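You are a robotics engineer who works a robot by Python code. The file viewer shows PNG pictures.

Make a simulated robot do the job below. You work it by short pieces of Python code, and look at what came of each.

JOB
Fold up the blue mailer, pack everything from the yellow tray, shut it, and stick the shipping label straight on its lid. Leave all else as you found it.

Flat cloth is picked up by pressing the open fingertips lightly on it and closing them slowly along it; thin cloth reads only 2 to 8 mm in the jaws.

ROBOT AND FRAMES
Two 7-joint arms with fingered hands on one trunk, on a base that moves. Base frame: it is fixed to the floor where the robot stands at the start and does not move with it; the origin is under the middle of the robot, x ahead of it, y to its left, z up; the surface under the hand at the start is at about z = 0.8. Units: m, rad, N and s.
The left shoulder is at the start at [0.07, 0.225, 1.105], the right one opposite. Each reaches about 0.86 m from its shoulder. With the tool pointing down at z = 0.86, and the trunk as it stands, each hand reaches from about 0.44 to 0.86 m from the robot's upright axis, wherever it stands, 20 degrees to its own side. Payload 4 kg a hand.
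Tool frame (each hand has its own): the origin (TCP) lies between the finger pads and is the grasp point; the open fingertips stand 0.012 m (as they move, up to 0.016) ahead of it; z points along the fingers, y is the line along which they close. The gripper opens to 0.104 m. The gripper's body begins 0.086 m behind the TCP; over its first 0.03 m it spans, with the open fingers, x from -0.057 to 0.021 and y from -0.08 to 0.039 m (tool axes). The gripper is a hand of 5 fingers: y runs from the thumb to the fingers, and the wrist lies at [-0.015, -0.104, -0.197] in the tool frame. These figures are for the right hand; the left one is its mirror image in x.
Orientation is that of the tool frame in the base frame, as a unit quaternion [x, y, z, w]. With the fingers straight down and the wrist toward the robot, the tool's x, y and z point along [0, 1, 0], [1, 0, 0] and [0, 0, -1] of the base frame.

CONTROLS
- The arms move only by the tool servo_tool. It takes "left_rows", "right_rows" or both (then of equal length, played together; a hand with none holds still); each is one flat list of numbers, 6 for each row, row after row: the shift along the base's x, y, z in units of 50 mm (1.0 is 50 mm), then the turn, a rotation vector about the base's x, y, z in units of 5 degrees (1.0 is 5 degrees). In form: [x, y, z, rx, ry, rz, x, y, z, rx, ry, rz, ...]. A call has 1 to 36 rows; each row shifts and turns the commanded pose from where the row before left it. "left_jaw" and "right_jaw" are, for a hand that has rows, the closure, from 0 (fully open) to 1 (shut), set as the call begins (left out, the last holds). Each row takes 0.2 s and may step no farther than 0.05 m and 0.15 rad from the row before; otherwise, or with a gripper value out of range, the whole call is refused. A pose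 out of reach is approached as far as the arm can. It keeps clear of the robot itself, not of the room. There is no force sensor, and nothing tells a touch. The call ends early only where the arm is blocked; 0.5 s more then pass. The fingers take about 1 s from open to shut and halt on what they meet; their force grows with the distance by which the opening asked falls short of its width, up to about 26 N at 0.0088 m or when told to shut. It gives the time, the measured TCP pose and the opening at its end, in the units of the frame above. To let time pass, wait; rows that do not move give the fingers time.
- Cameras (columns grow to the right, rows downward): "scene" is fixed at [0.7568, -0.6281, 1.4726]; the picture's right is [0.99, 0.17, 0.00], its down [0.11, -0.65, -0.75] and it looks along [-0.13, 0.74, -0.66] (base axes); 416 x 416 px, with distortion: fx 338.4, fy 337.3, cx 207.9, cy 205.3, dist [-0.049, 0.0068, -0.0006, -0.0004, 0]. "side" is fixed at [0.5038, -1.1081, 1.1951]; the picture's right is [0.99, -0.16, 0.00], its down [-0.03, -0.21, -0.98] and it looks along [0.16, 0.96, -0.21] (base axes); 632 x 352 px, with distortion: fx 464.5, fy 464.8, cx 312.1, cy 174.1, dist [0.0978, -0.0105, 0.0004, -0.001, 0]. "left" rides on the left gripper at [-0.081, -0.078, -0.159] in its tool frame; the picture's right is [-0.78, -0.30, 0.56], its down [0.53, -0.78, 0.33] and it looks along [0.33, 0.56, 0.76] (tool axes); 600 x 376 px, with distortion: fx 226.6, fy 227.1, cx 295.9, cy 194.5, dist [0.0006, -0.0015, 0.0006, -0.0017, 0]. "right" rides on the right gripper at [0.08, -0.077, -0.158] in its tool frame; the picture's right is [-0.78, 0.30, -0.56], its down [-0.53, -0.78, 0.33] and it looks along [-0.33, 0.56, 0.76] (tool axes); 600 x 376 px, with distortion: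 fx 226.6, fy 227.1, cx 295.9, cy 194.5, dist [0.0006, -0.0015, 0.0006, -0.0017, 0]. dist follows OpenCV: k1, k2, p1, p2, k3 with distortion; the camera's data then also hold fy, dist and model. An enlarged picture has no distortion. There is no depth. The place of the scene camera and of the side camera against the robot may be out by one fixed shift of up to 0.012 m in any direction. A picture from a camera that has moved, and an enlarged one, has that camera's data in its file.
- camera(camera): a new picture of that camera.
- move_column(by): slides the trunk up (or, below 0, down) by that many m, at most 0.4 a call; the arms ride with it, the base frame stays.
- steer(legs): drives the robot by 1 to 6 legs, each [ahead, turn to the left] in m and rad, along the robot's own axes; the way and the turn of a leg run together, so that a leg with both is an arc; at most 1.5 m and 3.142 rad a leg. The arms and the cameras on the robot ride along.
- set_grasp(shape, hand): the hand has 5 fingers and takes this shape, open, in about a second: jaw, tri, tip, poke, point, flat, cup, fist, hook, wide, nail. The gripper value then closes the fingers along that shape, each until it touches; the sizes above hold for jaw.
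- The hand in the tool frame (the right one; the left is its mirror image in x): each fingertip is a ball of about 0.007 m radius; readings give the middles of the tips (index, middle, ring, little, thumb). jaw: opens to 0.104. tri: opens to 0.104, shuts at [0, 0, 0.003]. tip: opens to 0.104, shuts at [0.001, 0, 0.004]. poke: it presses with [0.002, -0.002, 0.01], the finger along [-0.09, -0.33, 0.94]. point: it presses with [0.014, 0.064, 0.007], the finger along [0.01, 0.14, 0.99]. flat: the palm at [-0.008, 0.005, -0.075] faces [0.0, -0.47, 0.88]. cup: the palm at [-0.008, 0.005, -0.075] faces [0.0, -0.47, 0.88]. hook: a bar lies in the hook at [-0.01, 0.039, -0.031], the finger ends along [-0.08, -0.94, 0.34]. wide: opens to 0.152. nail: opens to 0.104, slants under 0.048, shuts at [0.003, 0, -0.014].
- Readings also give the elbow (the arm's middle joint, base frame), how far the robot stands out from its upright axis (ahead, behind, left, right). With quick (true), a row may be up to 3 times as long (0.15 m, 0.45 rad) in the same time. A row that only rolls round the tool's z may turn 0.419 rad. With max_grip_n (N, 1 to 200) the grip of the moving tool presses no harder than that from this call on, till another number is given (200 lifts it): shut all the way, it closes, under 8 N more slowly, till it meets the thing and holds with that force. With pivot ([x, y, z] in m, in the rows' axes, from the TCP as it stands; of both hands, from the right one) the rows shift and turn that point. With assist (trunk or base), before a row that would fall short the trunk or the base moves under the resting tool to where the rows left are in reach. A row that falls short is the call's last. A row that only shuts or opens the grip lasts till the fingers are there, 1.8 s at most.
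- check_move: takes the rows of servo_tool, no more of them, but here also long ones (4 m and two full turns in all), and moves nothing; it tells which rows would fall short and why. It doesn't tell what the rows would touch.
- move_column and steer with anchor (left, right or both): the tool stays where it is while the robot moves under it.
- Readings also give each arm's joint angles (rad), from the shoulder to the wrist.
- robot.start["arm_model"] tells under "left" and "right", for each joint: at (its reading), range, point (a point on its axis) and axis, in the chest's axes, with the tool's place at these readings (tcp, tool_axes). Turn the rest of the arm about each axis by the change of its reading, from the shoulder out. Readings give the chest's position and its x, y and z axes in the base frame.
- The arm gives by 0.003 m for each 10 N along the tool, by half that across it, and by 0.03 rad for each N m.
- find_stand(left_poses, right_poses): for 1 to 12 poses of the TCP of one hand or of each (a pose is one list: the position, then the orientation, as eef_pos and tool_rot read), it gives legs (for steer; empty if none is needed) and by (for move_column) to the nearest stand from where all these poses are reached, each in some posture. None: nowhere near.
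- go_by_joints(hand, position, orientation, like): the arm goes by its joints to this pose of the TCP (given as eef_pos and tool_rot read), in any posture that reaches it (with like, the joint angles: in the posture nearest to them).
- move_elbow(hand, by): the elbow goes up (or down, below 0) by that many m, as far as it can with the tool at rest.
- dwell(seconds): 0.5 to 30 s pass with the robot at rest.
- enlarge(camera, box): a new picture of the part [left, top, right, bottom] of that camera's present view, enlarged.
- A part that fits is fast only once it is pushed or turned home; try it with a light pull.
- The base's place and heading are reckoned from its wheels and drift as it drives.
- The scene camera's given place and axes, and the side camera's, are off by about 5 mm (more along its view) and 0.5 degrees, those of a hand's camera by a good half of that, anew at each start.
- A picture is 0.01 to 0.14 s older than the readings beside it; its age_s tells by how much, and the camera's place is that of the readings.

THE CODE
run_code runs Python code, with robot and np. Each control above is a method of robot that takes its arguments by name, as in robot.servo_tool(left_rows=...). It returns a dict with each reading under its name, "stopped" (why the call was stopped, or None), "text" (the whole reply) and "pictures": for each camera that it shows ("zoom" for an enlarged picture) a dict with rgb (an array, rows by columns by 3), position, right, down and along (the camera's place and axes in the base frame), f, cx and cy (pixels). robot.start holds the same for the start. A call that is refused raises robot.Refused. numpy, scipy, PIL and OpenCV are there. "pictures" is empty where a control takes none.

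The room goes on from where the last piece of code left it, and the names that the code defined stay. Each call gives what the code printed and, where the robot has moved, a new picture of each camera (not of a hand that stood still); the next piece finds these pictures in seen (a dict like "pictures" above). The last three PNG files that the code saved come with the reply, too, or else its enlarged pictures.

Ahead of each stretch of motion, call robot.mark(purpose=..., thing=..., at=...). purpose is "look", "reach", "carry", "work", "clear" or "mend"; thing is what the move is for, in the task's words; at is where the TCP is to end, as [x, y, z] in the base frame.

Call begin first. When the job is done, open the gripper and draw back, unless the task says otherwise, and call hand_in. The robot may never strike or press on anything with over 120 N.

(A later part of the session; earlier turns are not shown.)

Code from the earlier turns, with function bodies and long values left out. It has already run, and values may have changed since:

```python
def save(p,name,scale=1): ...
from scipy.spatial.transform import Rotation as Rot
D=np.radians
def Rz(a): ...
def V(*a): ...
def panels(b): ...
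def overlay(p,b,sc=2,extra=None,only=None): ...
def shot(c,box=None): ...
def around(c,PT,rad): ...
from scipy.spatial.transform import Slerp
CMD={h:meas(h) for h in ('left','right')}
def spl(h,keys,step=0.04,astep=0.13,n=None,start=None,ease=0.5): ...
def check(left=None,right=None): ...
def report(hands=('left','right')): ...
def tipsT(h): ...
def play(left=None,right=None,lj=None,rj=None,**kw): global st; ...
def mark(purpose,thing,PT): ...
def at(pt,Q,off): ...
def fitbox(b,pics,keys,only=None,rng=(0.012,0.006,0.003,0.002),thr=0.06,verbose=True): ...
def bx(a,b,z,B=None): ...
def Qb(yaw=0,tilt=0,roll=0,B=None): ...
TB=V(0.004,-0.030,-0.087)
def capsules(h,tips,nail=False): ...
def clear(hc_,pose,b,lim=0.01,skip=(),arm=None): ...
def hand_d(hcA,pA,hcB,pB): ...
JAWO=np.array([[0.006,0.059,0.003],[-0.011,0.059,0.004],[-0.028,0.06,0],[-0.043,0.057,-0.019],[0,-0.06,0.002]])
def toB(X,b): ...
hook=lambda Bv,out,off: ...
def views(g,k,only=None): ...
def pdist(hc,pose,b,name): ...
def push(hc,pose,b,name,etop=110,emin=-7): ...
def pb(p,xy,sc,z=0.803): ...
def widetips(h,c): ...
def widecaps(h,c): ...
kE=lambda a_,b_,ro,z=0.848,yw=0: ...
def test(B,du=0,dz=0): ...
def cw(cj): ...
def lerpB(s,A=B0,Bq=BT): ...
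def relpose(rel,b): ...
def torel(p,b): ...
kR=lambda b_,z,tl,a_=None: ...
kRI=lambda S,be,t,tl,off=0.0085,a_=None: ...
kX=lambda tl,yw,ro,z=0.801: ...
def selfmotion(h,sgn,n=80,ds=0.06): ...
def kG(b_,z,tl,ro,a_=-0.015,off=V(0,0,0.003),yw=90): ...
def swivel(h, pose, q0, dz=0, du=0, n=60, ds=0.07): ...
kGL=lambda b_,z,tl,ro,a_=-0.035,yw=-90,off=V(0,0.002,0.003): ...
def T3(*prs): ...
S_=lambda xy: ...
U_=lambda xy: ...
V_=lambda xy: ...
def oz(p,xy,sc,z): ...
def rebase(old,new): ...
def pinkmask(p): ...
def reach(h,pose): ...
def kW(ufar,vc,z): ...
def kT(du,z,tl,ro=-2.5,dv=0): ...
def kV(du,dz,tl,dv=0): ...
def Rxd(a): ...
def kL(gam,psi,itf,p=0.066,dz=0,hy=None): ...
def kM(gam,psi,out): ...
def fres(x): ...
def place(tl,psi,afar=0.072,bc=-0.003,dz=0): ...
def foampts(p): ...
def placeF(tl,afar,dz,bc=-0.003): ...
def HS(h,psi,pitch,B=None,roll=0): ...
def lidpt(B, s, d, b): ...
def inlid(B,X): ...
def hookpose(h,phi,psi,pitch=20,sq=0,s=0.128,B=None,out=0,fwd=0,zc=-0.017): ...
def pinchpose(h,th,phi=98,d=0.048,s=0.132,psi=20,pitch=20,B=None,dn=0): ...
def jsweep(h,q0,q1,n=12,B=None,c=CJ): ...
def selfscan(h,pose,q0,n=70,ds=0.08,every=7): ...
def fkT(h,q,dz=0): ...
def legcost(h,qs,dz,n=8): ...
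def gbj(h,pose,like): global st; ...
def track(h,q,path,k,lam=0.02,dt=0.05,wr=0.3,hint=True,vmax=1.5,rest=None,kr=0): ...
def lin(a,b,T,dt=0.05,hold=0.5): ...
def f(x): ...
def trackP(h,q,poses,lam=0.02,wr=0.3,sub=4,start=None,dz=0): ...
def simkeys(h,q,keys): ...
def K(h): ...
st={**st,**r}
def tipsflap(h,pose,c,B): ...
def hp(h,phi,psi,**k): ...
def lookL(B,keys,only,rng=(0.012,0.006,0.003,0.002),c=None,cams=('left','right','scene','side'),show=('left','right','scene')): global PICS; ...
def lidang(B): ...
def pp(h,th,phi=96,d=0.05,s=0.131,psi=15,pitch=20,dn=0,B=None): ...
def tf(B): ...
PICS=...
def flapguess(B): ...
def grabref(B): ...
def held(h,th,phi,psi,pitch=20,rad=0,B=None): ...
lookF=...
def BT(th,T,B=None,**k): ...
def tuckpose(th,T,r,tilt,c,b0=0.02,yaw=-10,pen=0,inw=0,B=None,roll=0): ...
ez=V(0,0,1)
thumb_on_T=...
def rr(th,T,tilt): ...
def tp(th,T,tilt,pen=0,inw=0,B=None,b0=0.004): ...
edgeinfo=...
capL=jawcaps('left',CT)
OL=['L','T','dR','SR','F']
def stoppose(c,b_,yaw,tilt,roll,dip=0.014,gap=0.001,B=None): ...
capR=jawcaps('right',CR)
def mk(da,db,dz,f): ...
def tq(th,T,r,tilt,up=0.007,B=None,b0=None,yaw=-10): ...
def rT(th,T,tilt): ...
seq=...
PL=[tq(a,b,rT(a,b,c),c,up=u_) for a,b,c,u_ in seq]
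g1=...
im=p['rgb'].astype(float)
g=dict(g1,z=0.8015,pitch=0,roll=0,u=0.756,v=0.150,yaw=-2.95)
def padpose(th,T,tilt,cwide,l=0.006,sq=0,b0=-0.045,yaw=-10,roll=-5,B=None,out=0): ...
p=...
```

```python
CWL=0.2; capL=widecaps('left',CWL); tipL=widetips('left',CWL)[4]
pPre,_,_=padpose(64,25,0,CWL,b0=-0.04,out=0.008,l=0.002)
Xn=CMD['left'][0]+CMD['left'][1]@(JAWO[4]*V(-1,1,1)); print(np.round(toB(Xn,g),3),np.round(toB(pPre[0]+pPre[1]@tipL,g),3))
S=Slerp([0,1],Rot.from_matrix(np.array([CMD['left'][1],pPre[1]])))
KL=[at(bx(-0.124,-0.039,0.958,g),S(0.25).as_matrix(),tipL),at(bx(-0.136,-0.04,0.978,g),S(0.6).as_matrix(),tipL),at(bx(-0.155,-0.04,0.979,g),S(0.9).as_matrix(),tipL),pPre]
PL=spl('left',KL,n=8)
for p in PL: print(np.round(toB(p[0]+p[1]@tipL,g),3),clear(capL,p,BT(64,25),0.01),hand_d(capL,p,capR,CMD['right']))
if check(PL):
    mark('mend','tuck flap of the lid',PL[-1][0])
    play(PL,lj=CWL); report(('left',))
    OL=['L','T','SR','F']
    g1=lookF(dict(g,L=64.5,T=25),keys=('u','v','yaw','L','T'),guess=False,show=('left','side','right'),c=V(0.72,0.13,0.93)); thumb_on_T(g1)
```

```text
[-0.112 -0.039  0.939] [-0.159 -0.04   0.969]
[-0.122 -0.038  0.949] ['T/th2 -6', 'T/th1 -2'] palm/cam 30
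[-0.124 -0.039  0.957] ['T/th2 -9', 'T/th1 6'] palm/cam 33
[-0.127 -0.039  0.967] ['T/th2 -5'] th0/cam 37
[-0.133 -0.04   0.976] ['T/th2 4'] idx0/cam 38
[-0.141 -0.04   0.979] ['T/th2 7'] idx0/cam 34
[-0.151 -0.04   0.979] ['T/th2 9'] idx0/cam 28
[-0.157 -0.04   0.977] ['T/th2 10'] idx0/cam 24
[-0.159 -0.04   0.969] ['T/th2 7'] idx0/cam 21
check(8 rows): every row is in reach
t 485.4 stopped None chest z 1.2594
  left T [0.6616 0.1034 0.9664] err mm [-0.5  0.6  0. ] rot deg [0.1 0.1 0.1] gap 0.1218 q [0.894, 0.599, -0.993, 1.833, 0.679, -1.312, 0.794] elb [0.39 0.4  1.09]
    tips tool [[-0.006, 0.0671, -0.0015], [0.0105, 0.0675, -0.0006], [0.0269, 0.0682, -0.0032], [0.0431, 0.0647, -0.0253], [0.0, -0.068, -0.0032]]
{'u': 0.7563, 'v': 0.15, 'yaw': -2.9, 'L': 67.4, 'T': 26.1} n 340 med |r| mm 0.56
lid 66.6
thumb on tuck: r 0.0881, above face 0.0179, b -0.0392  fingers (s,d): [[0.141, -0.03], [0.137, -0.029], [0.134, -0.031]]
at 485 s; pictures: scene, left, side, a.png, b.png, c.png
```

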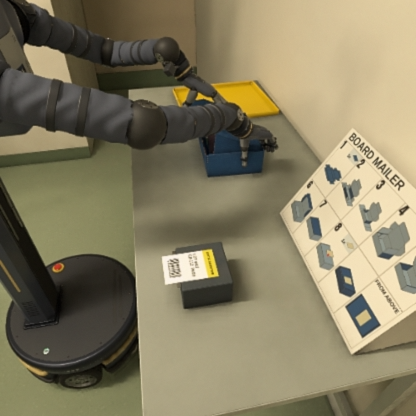

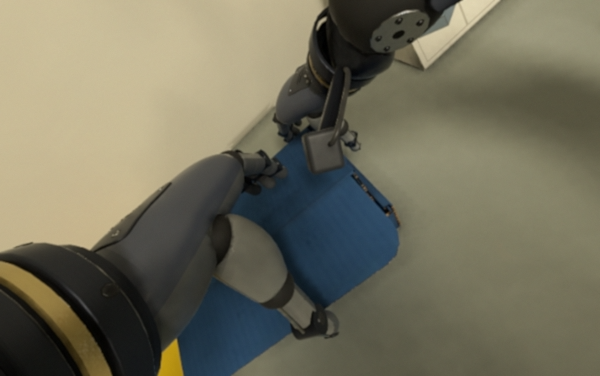

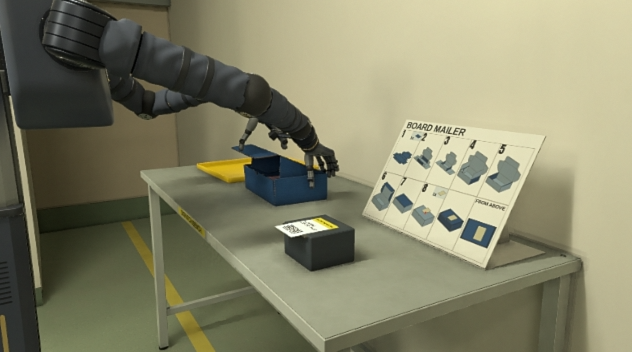

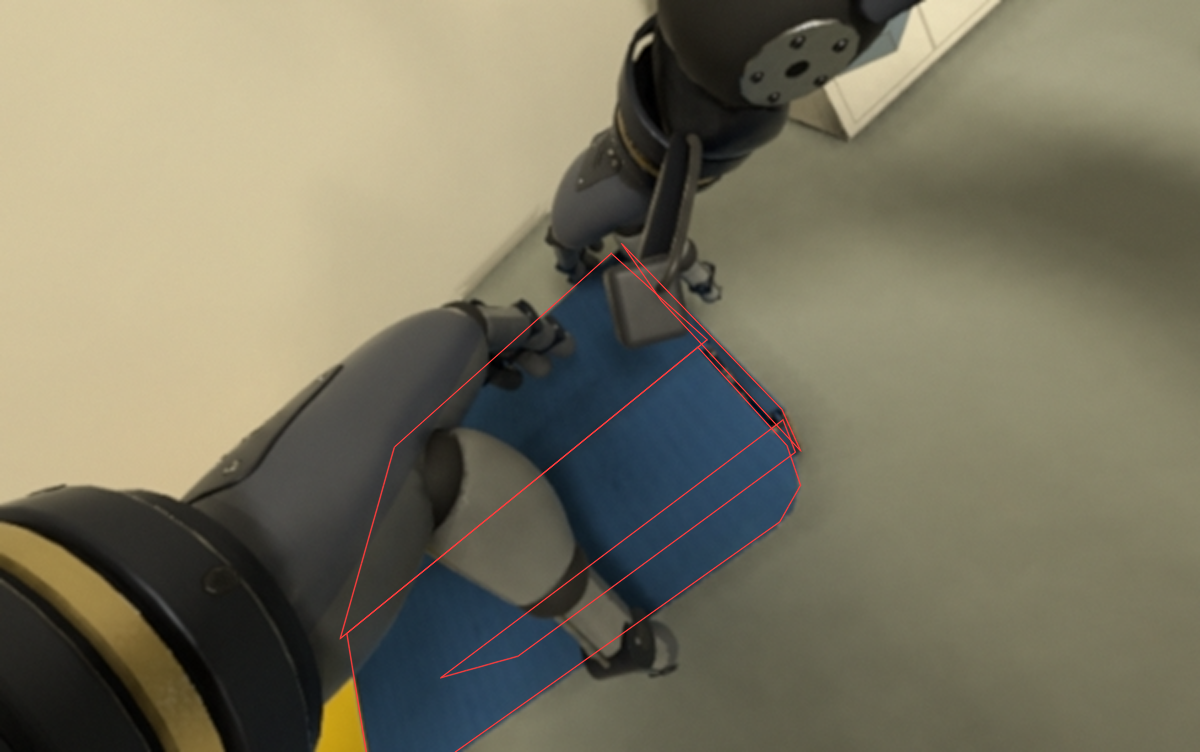

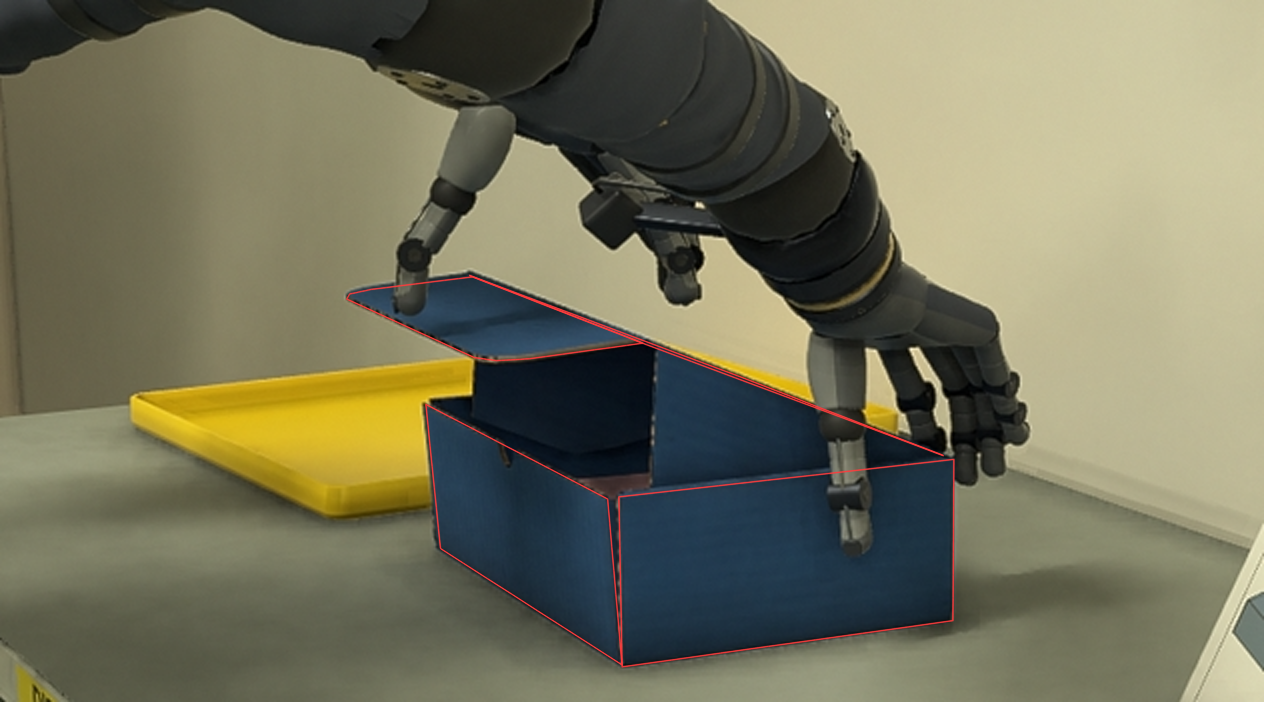

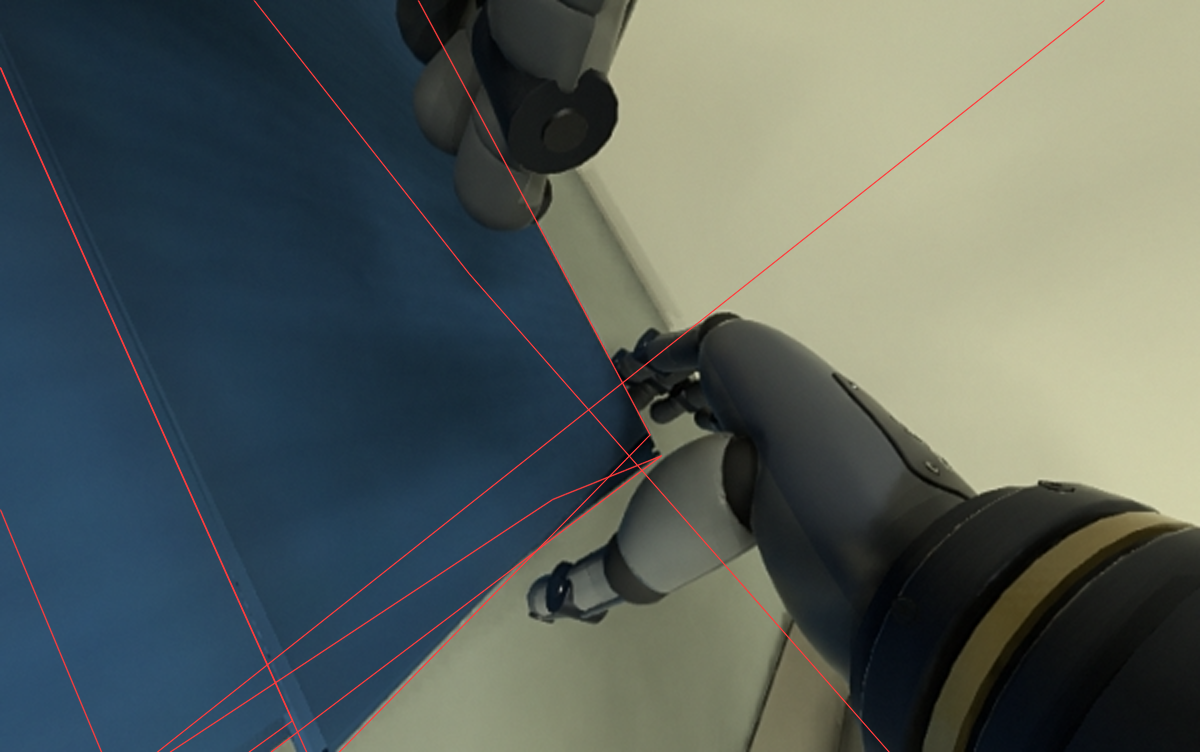

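```python
g=dict(g1,z=0.8015,pitch=0,roll=0); tipsL=np.array(st['left_fingertips']); tipL=tipsL[4]; capL=capsules('left',tipsL)
def padpose(th,T,tilt,l=0.005,sq=0,b0=-0.07,yaw=5,roll=-12,B=None,out=0):
    Bq=BT(th,T,B); (o,e1,e2,n),_=panels(Bq)['T']; eb=Rz(D(Bq['yaw']))@V(0,1,0); ea=Rz(D(Bq['yaw']))@V(1,0,0); gam=D(5-tilt)
    ax=-np.sin(gam)*ea-np.cos(gam)*ez; no=-np.cos(gam)*ea+np.sin(gam)*ez
    return at(o+0.0775*e2-0.0012*n+b0*eb+l*ax+(0.007-sq+out)*no,Qb(yaw,tilt,roll,Bq),tipL),Bq
_,armR=fkT('right',np.array(st['right_joint angles']))
def foreR(caps,p):
    X=p[0]+caps[1]@p[1].T; s=np.linspace(0,1,15)[:,None]; Y=armR[1]+(armR[0]-armR[1])*s; d=np.linalg.norm(X[:,None]-Y,axis=-1)-caps[2][:,None]-np.linspace(0.045,0.06,15); return round(d.min()*1000)
SEQ=[(66.6,26,0),(64,38,4),(61,54,10),(58.5,78,17),(58,92,22),(58,108,30)]
for b0,yaw,roll in ((-0.07,5,-12),(-0.075,10,-10),(-0.065,5,-8),(-0.08,12,-14)):
    print(b0,yaw,roll)
    for th,T,tilt in SEQ:
        p,Bq=padpose(th,T,tilt,b0=b0,yaw=yaw,roll=roll); print('   ',th,T,clear(capL,p,Bq,0.008,skip=('dL','dR','B','eFL','eFR')),hand_d(capL,p,capR,CMD['right']),foreR(capL,p))
```

```text
-0.07 5 -12
    66.6 26 ['L/ring_f2 -1', 'L/mid2 1', 'T/th2 -3', 'T/th1 6'] palm/cam 22 89
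    64 38 ['L/ring_f2 -1', 'L/mid2 -0', 'T/th2 -3', 'T/th1 6'] palm/cam 23 88
    61 54 ['L/ring_f2 0', 'L/mid2 2', 'T/th2 -3', 'T/th1 5'] palm/cam 23 87
    58.5 78 ['L/ring_f2 2', 'L/mid2 4', 'T/th2 -3', 'T/th1 4'] palm/cam 21 79
    58 92 ['L/ring_f2 8', 'T/th2 -3', 'T/th1 2'] palm/cam 20 74
    58 108 ['L/palm 6', 'T/th2 -3', 'T/th1 1'] palm/cam 19 72
-0.075 10 -10
    66.6 26 ['L/ring_f2 -1', 'L/mid2 -0', 'T/th2 -3', 'T/th1 6'] palm/cam 21 76
    64 38 ['L/ring_f2 -2', 'L/mid2 -1', 'T/th2 -3', 'T/th1 6'] palm/cam 21 74
    61 54 ['L/ring_f2 -1', 'L/mid2 1', 'T/th2 -3', 'T/th1 5'] palm/cam 20 72
    58.5 78 ['L/ring_f2 1', 'L/mid2 3', 'T/th2 -3', 'T/th1 4'] palm/cam 15 62
    58 92 ['L/ring_f2 7', 'T/th2 -3', 'T/th1 2'] palm/cam 13 57
    58 108 ['T/th2 -3', 'T/th1 1'] palm/cam 10 54
-0.065 5 -8
    66.6 26 ['L/ring_f2 1', 'L/mid2 1', 'T/th2 -3', 'T/th1 6'] palm/cam 22 81
    64 38 ['L/ring_f2 1', 'L/mid2 1', 'T/th2 -3', 'T/th1 6'] palm/cam 22 81
    61 54 ['L/ring_f2 2', 'L/mid2 2', 'T/th2 -3', 'T/th1 5'] palm/cam 21 80
    58.5 78 ['L/ring_f2 4', 'L/mid2 5', 'T/th2 -3', 'T/th1 4'] palm/cam 18 72
    58 92 ['T/th2 -3', 'T/th1 2'] palm/cam 17 69
    58 108 ['T/th2 -3', 'T/th1 1'] palm/cam 17 68
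-0.08 12 -14
    66.6 26 ['L/ring_f2 -4', 'L/mid2 -1', 'T/th2 -3', 'T/th1 6'] palm/cam 24 83
    64 38 ['L/ring_f2 -5', 'L/mid2 -2', 'T/th2 -3', 'T/th1 6'] palm/cam 24 81
    61 54 ['L/ring_f2 -4', 'L/mid2 -1', 'T/th2 -3', 'T/th1 5'] palm/cam 23 77
    58.5 78 ['L/ring_f2 -2', 'L/mid2 1', 'T/th2 -3', 'T/th1 4'] palm/cam 19 66
    58 92 ['L/ring_f2 3', 'L/mid2 6', 'T/th2 -3', 'T/th1 3'] palm/cam 16 60
    58 108 ['L/palm 5', 'L/lit0 7', 'T/th2 -3', 'T/th1 1'] palm/cam 13 55
at 485 s; pictures: none, as the robot has not moved
```

```python
def pz(th,T,tilt,**k): return padpose(th,T,tilt,**{**dict(b0=-0.07,yaw=5,roll=-10),**k})[0]
A=spl('left',[pz(66.6,26,2,out=0.007,l=-0.004,b0=-0.06,yaw=0,roll=-8),pz(66.6,26,3,out=0.003,l=0.005)],step=0.012,astep=0.09,ease=0.3)
seq=[(66.4,26.5,3,.0005),(65.5,30,3.5,.0015),(63.8,35,5,.002),(62,41,7,.002),(60.3,48,10,.002),(59.2,56,13.5,.002),(58.6,63,16,.002),(58.4,68,17.5,.002)]
Bp=[pz(a,b,c,sq=s_) for a,b,c,s_ in seq]; PL=A+Bp
for p,s_ in zip(PL,[(66.6,26)]*len(A)+seq): print(np.round(toB(p[0]+p[1]@tipL,g),4),clear(capL,p,BT(s_[0],s_[1]),0.008),hand_d(capL,p,capR,CMD['right']))
if check(PL):
    mark('work','tuck flap of the lid',PL[-1][0])
    play(PL); report()
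    def lookT(B,keys=('u','v','yaw','L','T'),cands=None,show=('left','side','scene')):
        global PICS
        c=V(0.72,0.13,0.92); PICS={k:(around(k,c,0.2) if k=='scene' else around(k,c,0.16) if k=='side' else shot(k)) for k in ('left','scene','side')}
        B=fitbox(B,list(PICS.values()),list(keys),only=OL,rng=(0.014,0.007,0.003,0.002)); print('lid',round(lidang(B),1)); thumb_on_T(B); edgeinfo(B)
        for n,k in zip('abc',show): save(overlay(PICS[k],B,2,only=OL),n+'.png')
        return B
    g1=lookT(dict(g,L=58.5,T=64))
```

```text
[-0.1607 -0.047   0.9657] [] idx0/cam 21
[-0.1615 -0.0551  0.9604] ['T/th2 8'] idx0/cam 20
[-0.161  -0.0631  0.9543] ['T/th2 5'] idx0/cam 20
[-0.1579 -0.07    0.9475] ['L/ring_f2 5', 'L/mid2 6', 'T/th2 -1', 'T/th1 7'] palm/cam 20
[-0.1541 -0.07    0.9476] ['L/ring_f2 6', 'L/mid2 7', 'T/th2 -4', 'T/th1 6'] palm/cam 21
[-0.1518 -0.07    0.9465] ['L/ring_f2 5', 'L/mid2 6', 'T/th2 -5', 'T/th1 6'] palm/cam 21
[-0.1484 -0.07    0.9466] ['L/ring_f2 6', 'L/mid2 7', 'T/th2 -5', 'T/th1 6'] palm/cam 22
[-0.1448 -0.07    0.9457] ['L/ring_f2 7', 'L/mid2 8', 'T/th2 -5', 'T/th1 6'] palm/cam 23
[-0.1401 -0.07    0.9431] ['T/th2 -5', 'T/th1 5'] palm/cam 23
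[-0.1348 -0.07    0.937 ] ['T/th2 -5', 'T/th1 5'] palm/cam 22
[-0.1296 -0.07    0.9307] ['T/th2 -5', 'T/th1 5'] palm/cam 21
[-0.1256 -0.07    0.9257] ['T/th2 -5', 'T/th1 4'] palm/cam 19
check(12 rows): every row is in reach
t 488.3 stopped None chest z 1.259
  left T [0.6906 0.0925 0.9436] err mm [-2.4  0.6  0.8] rot deg [-0.2  0.5  0. ] gap 0.1216 q [0.723, 0.543, -1.021, 1.862, 0.113, -1.208, 1.232] elb [0.36 0.38 1.04]
    tips tool [[-0.006, 0.0671, -0.0015], [0.0105, 0.0675, -0.0006], [0.0269, 0.0682, -0.0032], [0.0431, 0.0647, -0.0253], [0.0005, -0.0679, -0.0043]]
  right T [0.8145 0.0194 0.8676] err mm [2.1 0.8 1.2] rot deg [ 0.6 -0.4 -0.4] gap 0.0884 q [1.234, 0.12, -1.653, 0.838, 0.984, -0.532, 0.449] elb [ 0.48 -0.24  1.15]
    tips tool [[0.0065, 0.0517, 0.0036], [-0.0106, 0.051, 0.0042], [-0.0271, 0.0519, -0.0003], [-0.0434, 0.0517, -0.0162], [-0.0001, -0.0519, 0.0028]]
{'u': 0.7621, 'v': 0.1523, 'yaw': -3.0, 'L': 59.9, 'T': 61.3} n 290 med |r| mm 0.41
lid 59.1
thumb on tuck: r 0.0877, above face -0.0043, b -0.0718  fingers (s,d): [[0.123, -0.02], [0.122, -0.017], [0.123, -0.016]]
tuck edge: inside front wall by -33.9 mm, above it by 53.0 mm
at 488 s; pictures: scene, left, side, a.png, b.png, c.png
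```

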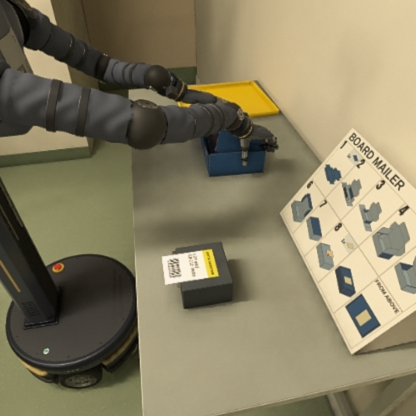

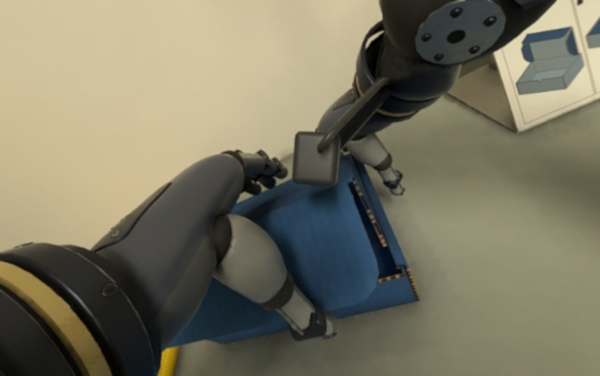

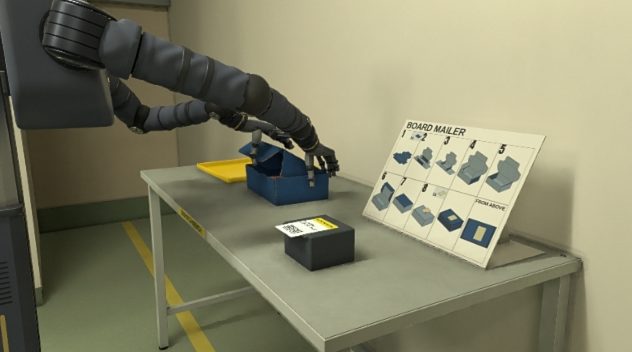

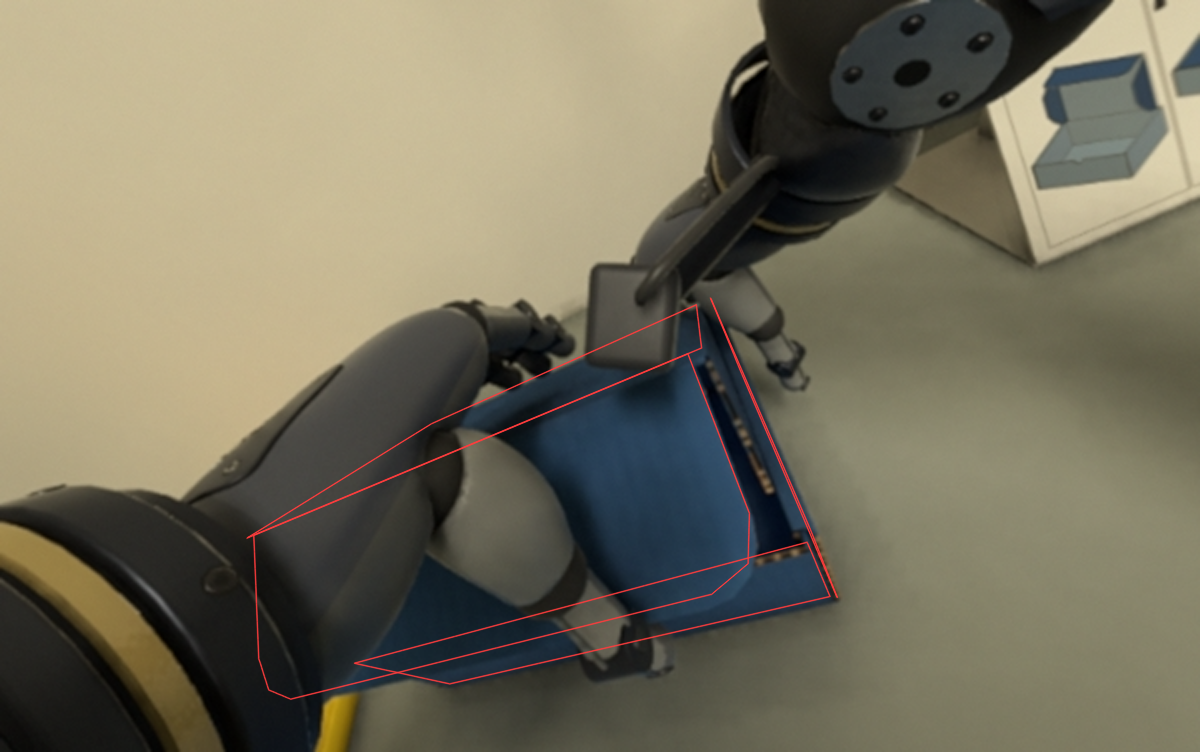

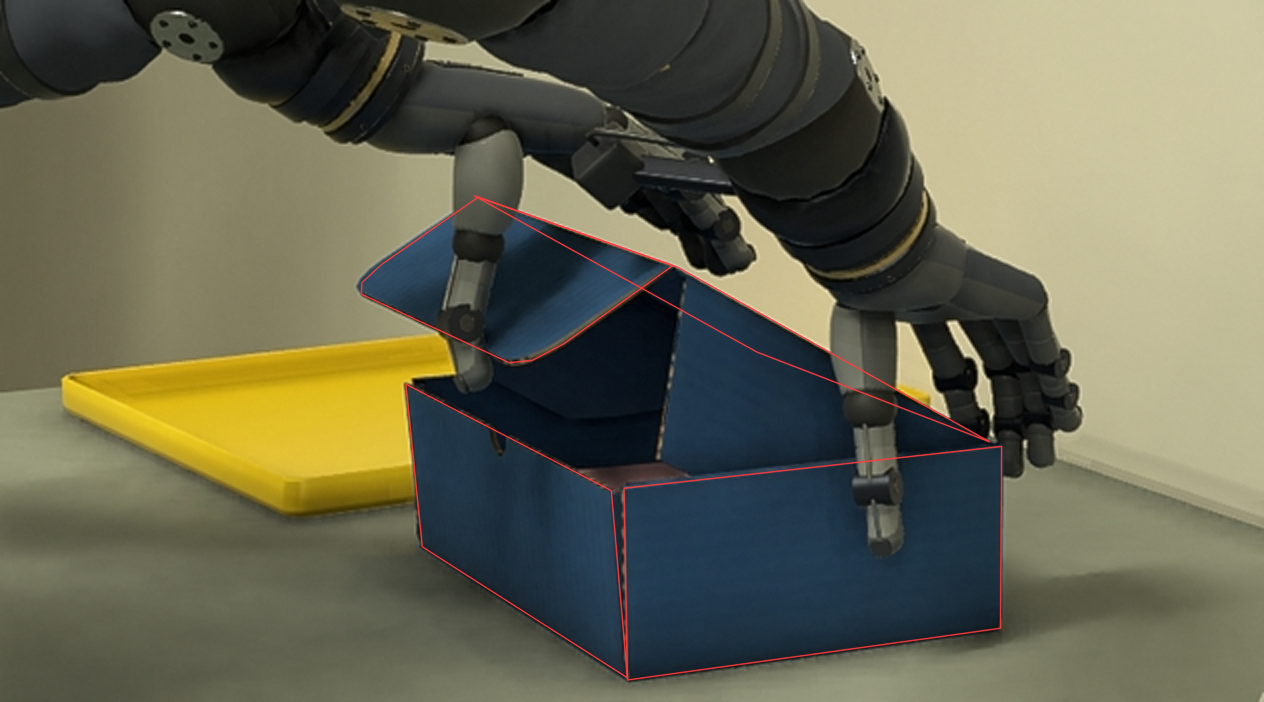

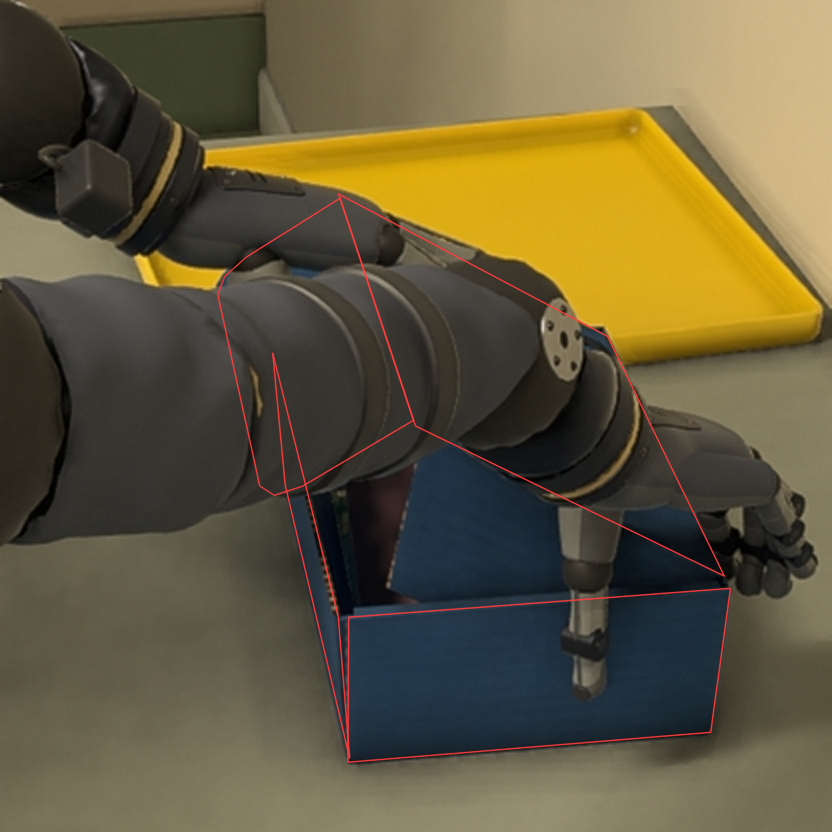

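```python
g=dict(g1)
def edgeE(Bq,b0): (o,e1,e2,n),_=panels(Bq)['T']; return o+0.0775*e2-0.0012*n+b0*(Rz(D(Bq['yaw']))@V(0,1,0))
b0=-0.072; offE=CMD['left'][1].T@(edgeE(BT(59.1,61.3),b0)-CMD['left'][0]); print(np.round(offE,4))
def pe(th,T,tilt): return at(edgeE(BT(th,T),b0),Qb(5,tilt,-10,g),offE)
seq=[(58.7,65,18.5),(58.2,72,20.5),(57.7,80,23),(57.2,88,25.5),(56.9,96,28),(56.7,103,31),(56.6,108,33),(56.5,110,34)]
PL=[pe(*s_) for s_ in seq]
for p,s_ in zip(PL,seq): print(np.round(toB(p[0]+p[1]@tipL,g),4),clear(capL,p,BT(s_[0],s_[1]),0.01),hand_d(capL,p,capR,CMD['right']))
if check(PL):
    mark('work','tuck flap of the lid',PL[-1][0])
    play(PL); report()
    g1=lookT(dict(g,L=57.5,T=107))
```

```text
[-0.0015 -0.061  -0.0124]
[-0.128  -0.0728  0.9229] ['L/ring_f2 8', 'L/mid2 9', 'T/th2 -6', 'T/th1 1'] palm/cam 19
[-0.1217 -0.0727  0.9169] ['L/ring_f2 8', 'L/mid2 9', 'T/th2 -5', 'T/th1 0'] palm/cam 18
[-0.1134 -0.0727  0.9107] ['L/ring_f2 10', 'T/th2 -5', 'T/th1 -0'] palm/cam 16
[-0.1043 -0.0727  0.9054] ['T/th2 -5', 'T/th1 -1'] palm/cam 16
[-0.0945 -0.0727  0.9006] ['F/th2 8', 'T/th2 -5', 'T/th1 -2'] palm/cam 15
[-0.0852 -0.0726  0.8972] ['F/th2 8', 'L/palm 8', 'T/th2 -5', 'T/th1 -2'] palm/cam 15
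[-0.0783 -0.0726  0.8953] ['L/palm 7', 'T/th2 -5', 'T/th1 -2'] palm/cam 15
[-0.0755 -0.0726  0.8949] ['L/palm 6', 'T/th2 -5', 'T/th1 -3'] palm/cam 15
check(8 rows): every row is in reach
t 490.2 stopped None chest z 1.2595
  left T [0.7409 0.093  0.9303] err mm [0.  1.1 0.6] rot deg [ 0.1  0.1 -0.3] gap 0.1197 q [0.642, 0.475, -1.038, 1.689, -0.34, -0.986, 1.431] elb [0.35 0.36 1.02]
    tips tool [[-0.006, 0.0671, -0.0015], [0.0105, 0.0675, -0.0006], [0.0269, 0.0682, -0.0032], [0.0431, 0.0647, -0.0253], [-0.0013, -0.0694, -0.0046]]
  right T [0.815  0.0195 0.868 ] err mm [2.6 0.9 1.6] rot deg [ 0.7 -0.6 -0.4] gap 0.0885 q [1.232, 0.12, -1.653, 0.836, 0.983, -0.531, 0.45] elb [ 0.48 -0.24  1.15]
    tips tool [[0.0062, 0.0507, 0.0042], [-0.0106, 0.051, 0.0042], [-0.0271, 0.0519, -0.0003], [-0.0434, 0.0517, -0.0162], [-0.0001, -0.0519, 0.0028]]
{'u': 0.7617, 'v': 0.152, 'yaw': -3.3, 'L': 55.3, 'T': 107.9} n 288 med |r| mm 0.46
lid 54.5
thumb on tuck: r 0.0936, above face -0.0055, b -0.0727  fingers (s,d): [[0.092, -0.038], [0.091, -0.035], [0.093, -0.033]]
tuck edge: inside front wall by 16.5 mm, above it by 29.3 mm
at 490 s; pictures: scene, left, side, a.png, b.png, c.png
```

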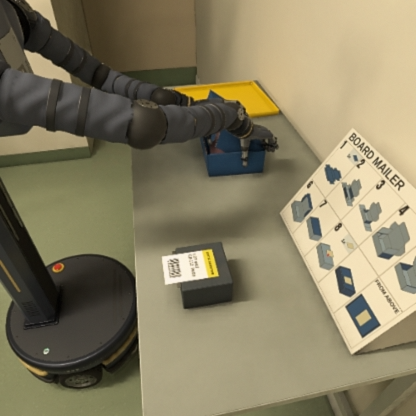

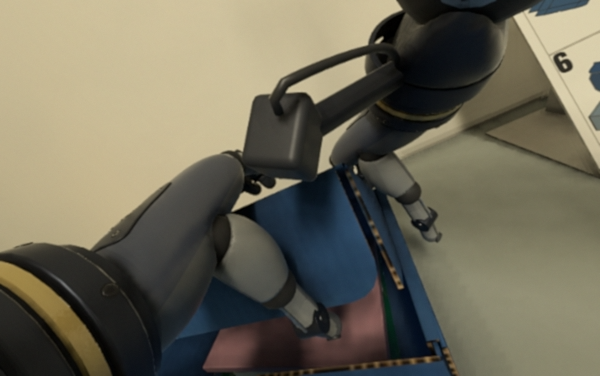

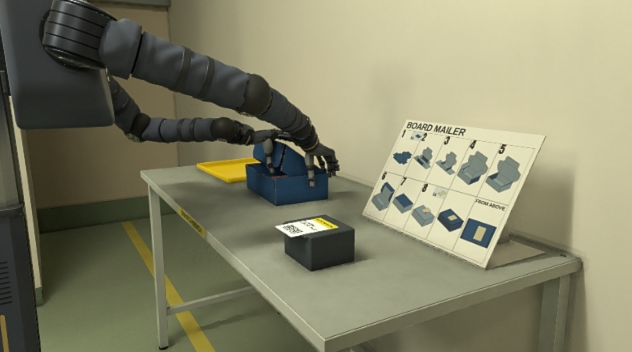

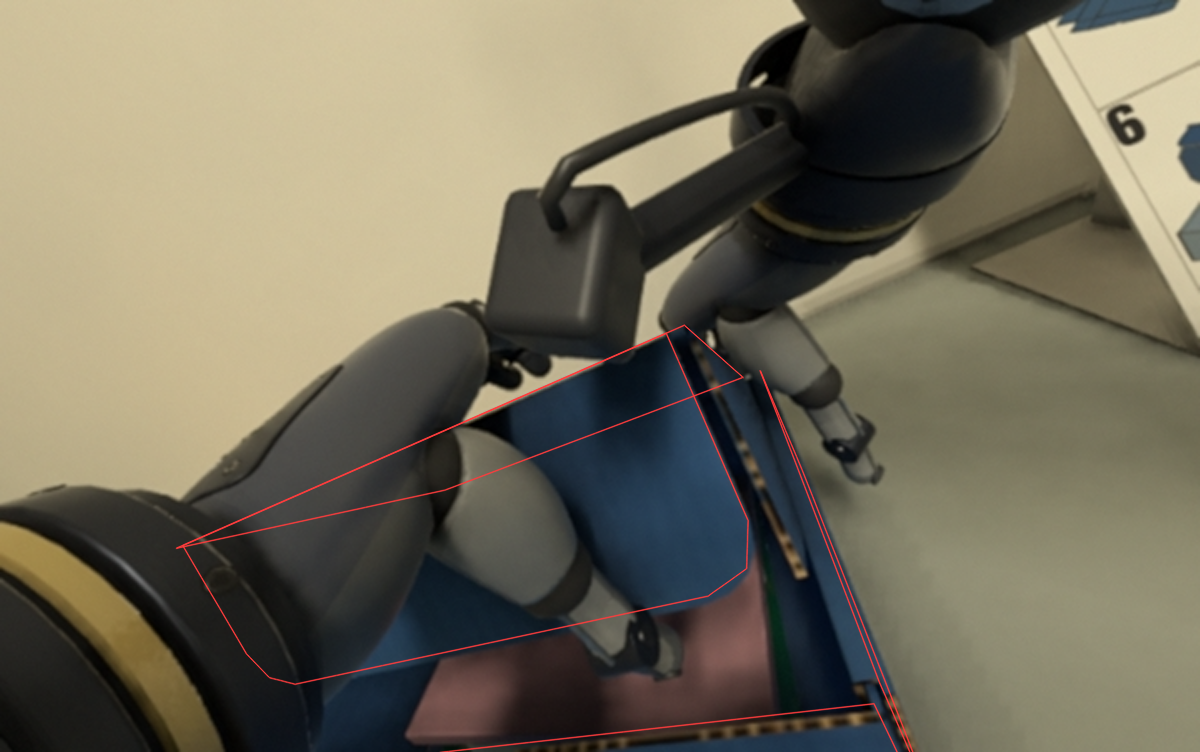

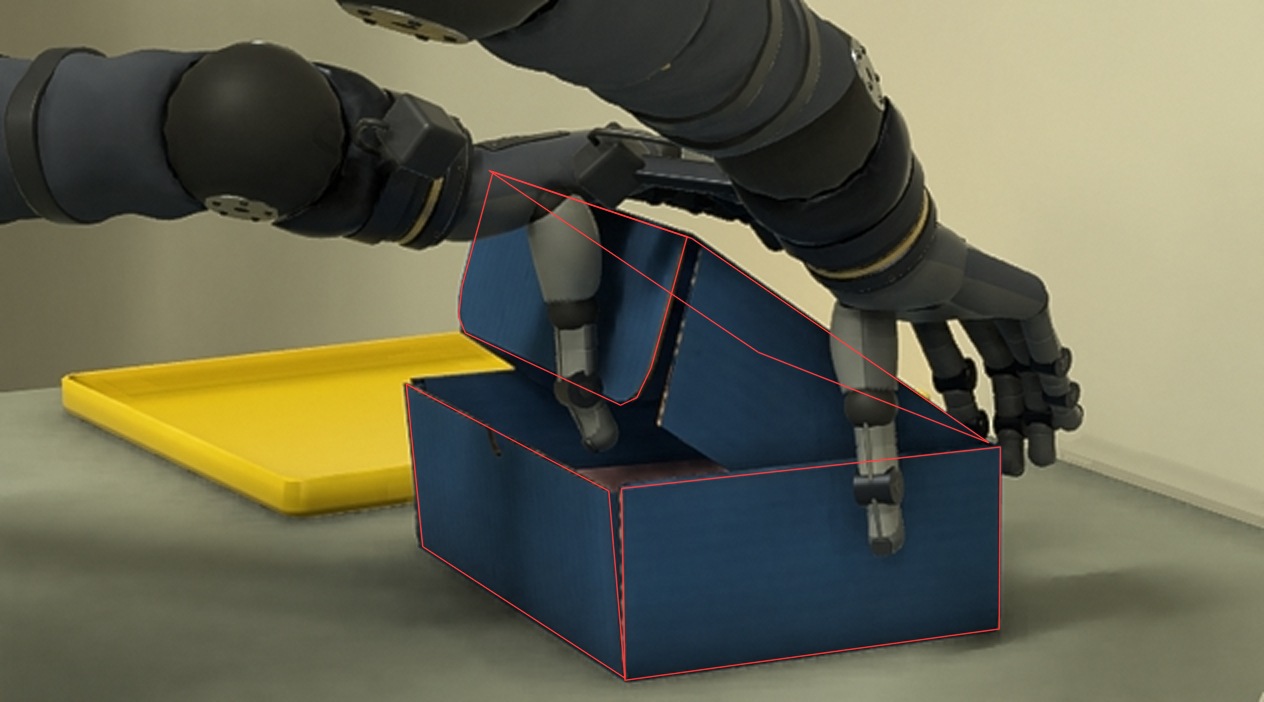

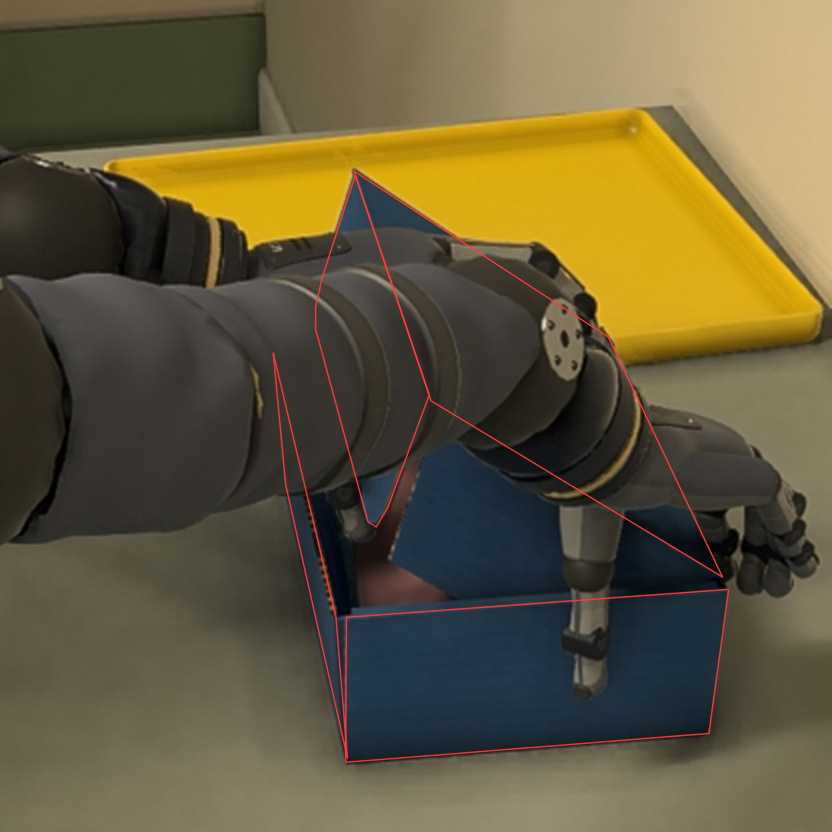

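```python
g=dict(g1); TH=54.5
offE=CMD['left'][1].T@(edgeE(BT(TH,107.9),b0)-CMD['left'][0])
PL=[pe(54.6,104,32.5),pe(54.8,96,30),pe(55,86,27),pe(55.2,76,24.5),pe(55.3,66,22.5)]
Qe=lambda t:Qb(5,t,-10,g)
PL+=[at(bx(-0.134,-0.070,0.885+0.043,g),Qe(21.5),tipL),at(bx(-0.140,-0.068,0.885+0.058,g),Qe(21),tipL),at(bx(-0.141,-0.066,0.885+0.074,g),Qe(20.5),tipL),at(bx(-0.139,-0.065,0.885+0.084,g),Qe(20),tipL)]
for p in PL: print(np.round(toB(p[0]+p[1]@tipL,g)-V(0,0,0.885),4),hand_d(capL,p,capR,CMD['right']))
if check(PL):
    mark('work','tuck flap of the lid',PL[-1][0])
    play(PL); report(('left',))
    p=around('side',V(0.69,0.12,0.93),0.12); save(p,'a.png',2)
    for T0 in (55,70): g1=fitbox(dict(g,L=55.8,T=T0),[p,shot('left')],['L','T'],only=['L','T'],rng=(0.014,0.007,0.003,0.002))
    g1=lookT(g1)
```

```text
[-0.0802 -0.0727  0.0114] palm/cam 15
[-0.0908 -0.0728  0.0155] palm/cam 15
[-0.1029 -0.0729  0.0226] palm/cam 16
[-0.1135 -0.0729  0.0314] palm/cam 17
[-0.122  -0.073   0.0421] palm/cam 21
[-0.134 -0.07   0.043] palm/cam 24
[-0.14  -0.068  0.058] idx0/cam 32
[-0.141 -0.066  0.074] th0/cam 39
[-0.139 -0.065  0.084] th0/cam 38
check(9 rows): every row is in reach
t 492.5 stopped None chest z 1.259
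  left T [0.6853 0.1004 0.9909] err mm [ 1.2 -0.1  2. ] rot deg [0.2 0.  0. ] gap 0.1199 q [0.75, 0.581, -0.984, 1.976, 0.127, -1.286, 1.216] elb [0.36 0.4  1.06]
    tips tool [[-0.006, 0.0671, -0.0015], [0.0105, 0.0675, -0.0006], [0.0269, 0.0682, -0.0032], [0.0431, 0.0647, -0.0253], [-0.0016, -0.0689, -0.0026]]
{'L': 55.2, 'T': 52.9} n 62 med |r| mm 0.41
{'L': 55.1, 'T': 62.8} n 54 med |r| mm 0.57
{'u': 0.7589, 'v': 0.1509, 'yaw': -3.5, 'L': 54.9, 'T': 53.0} n 347 med |r| mm 0.68
lid 54.1
thumb on tuck: r 0.0852, above face 0.0068, b -0.0661  fingers (s,d): [[0.156, -0.048], [0.155, -0.045], [0.156, -0.044]]
tuck edge: inside front wall by -32.4 mm, above it by 82.3 mm
at 492 s; pictures: scene, left, side, a.png, b.png, c.png
```

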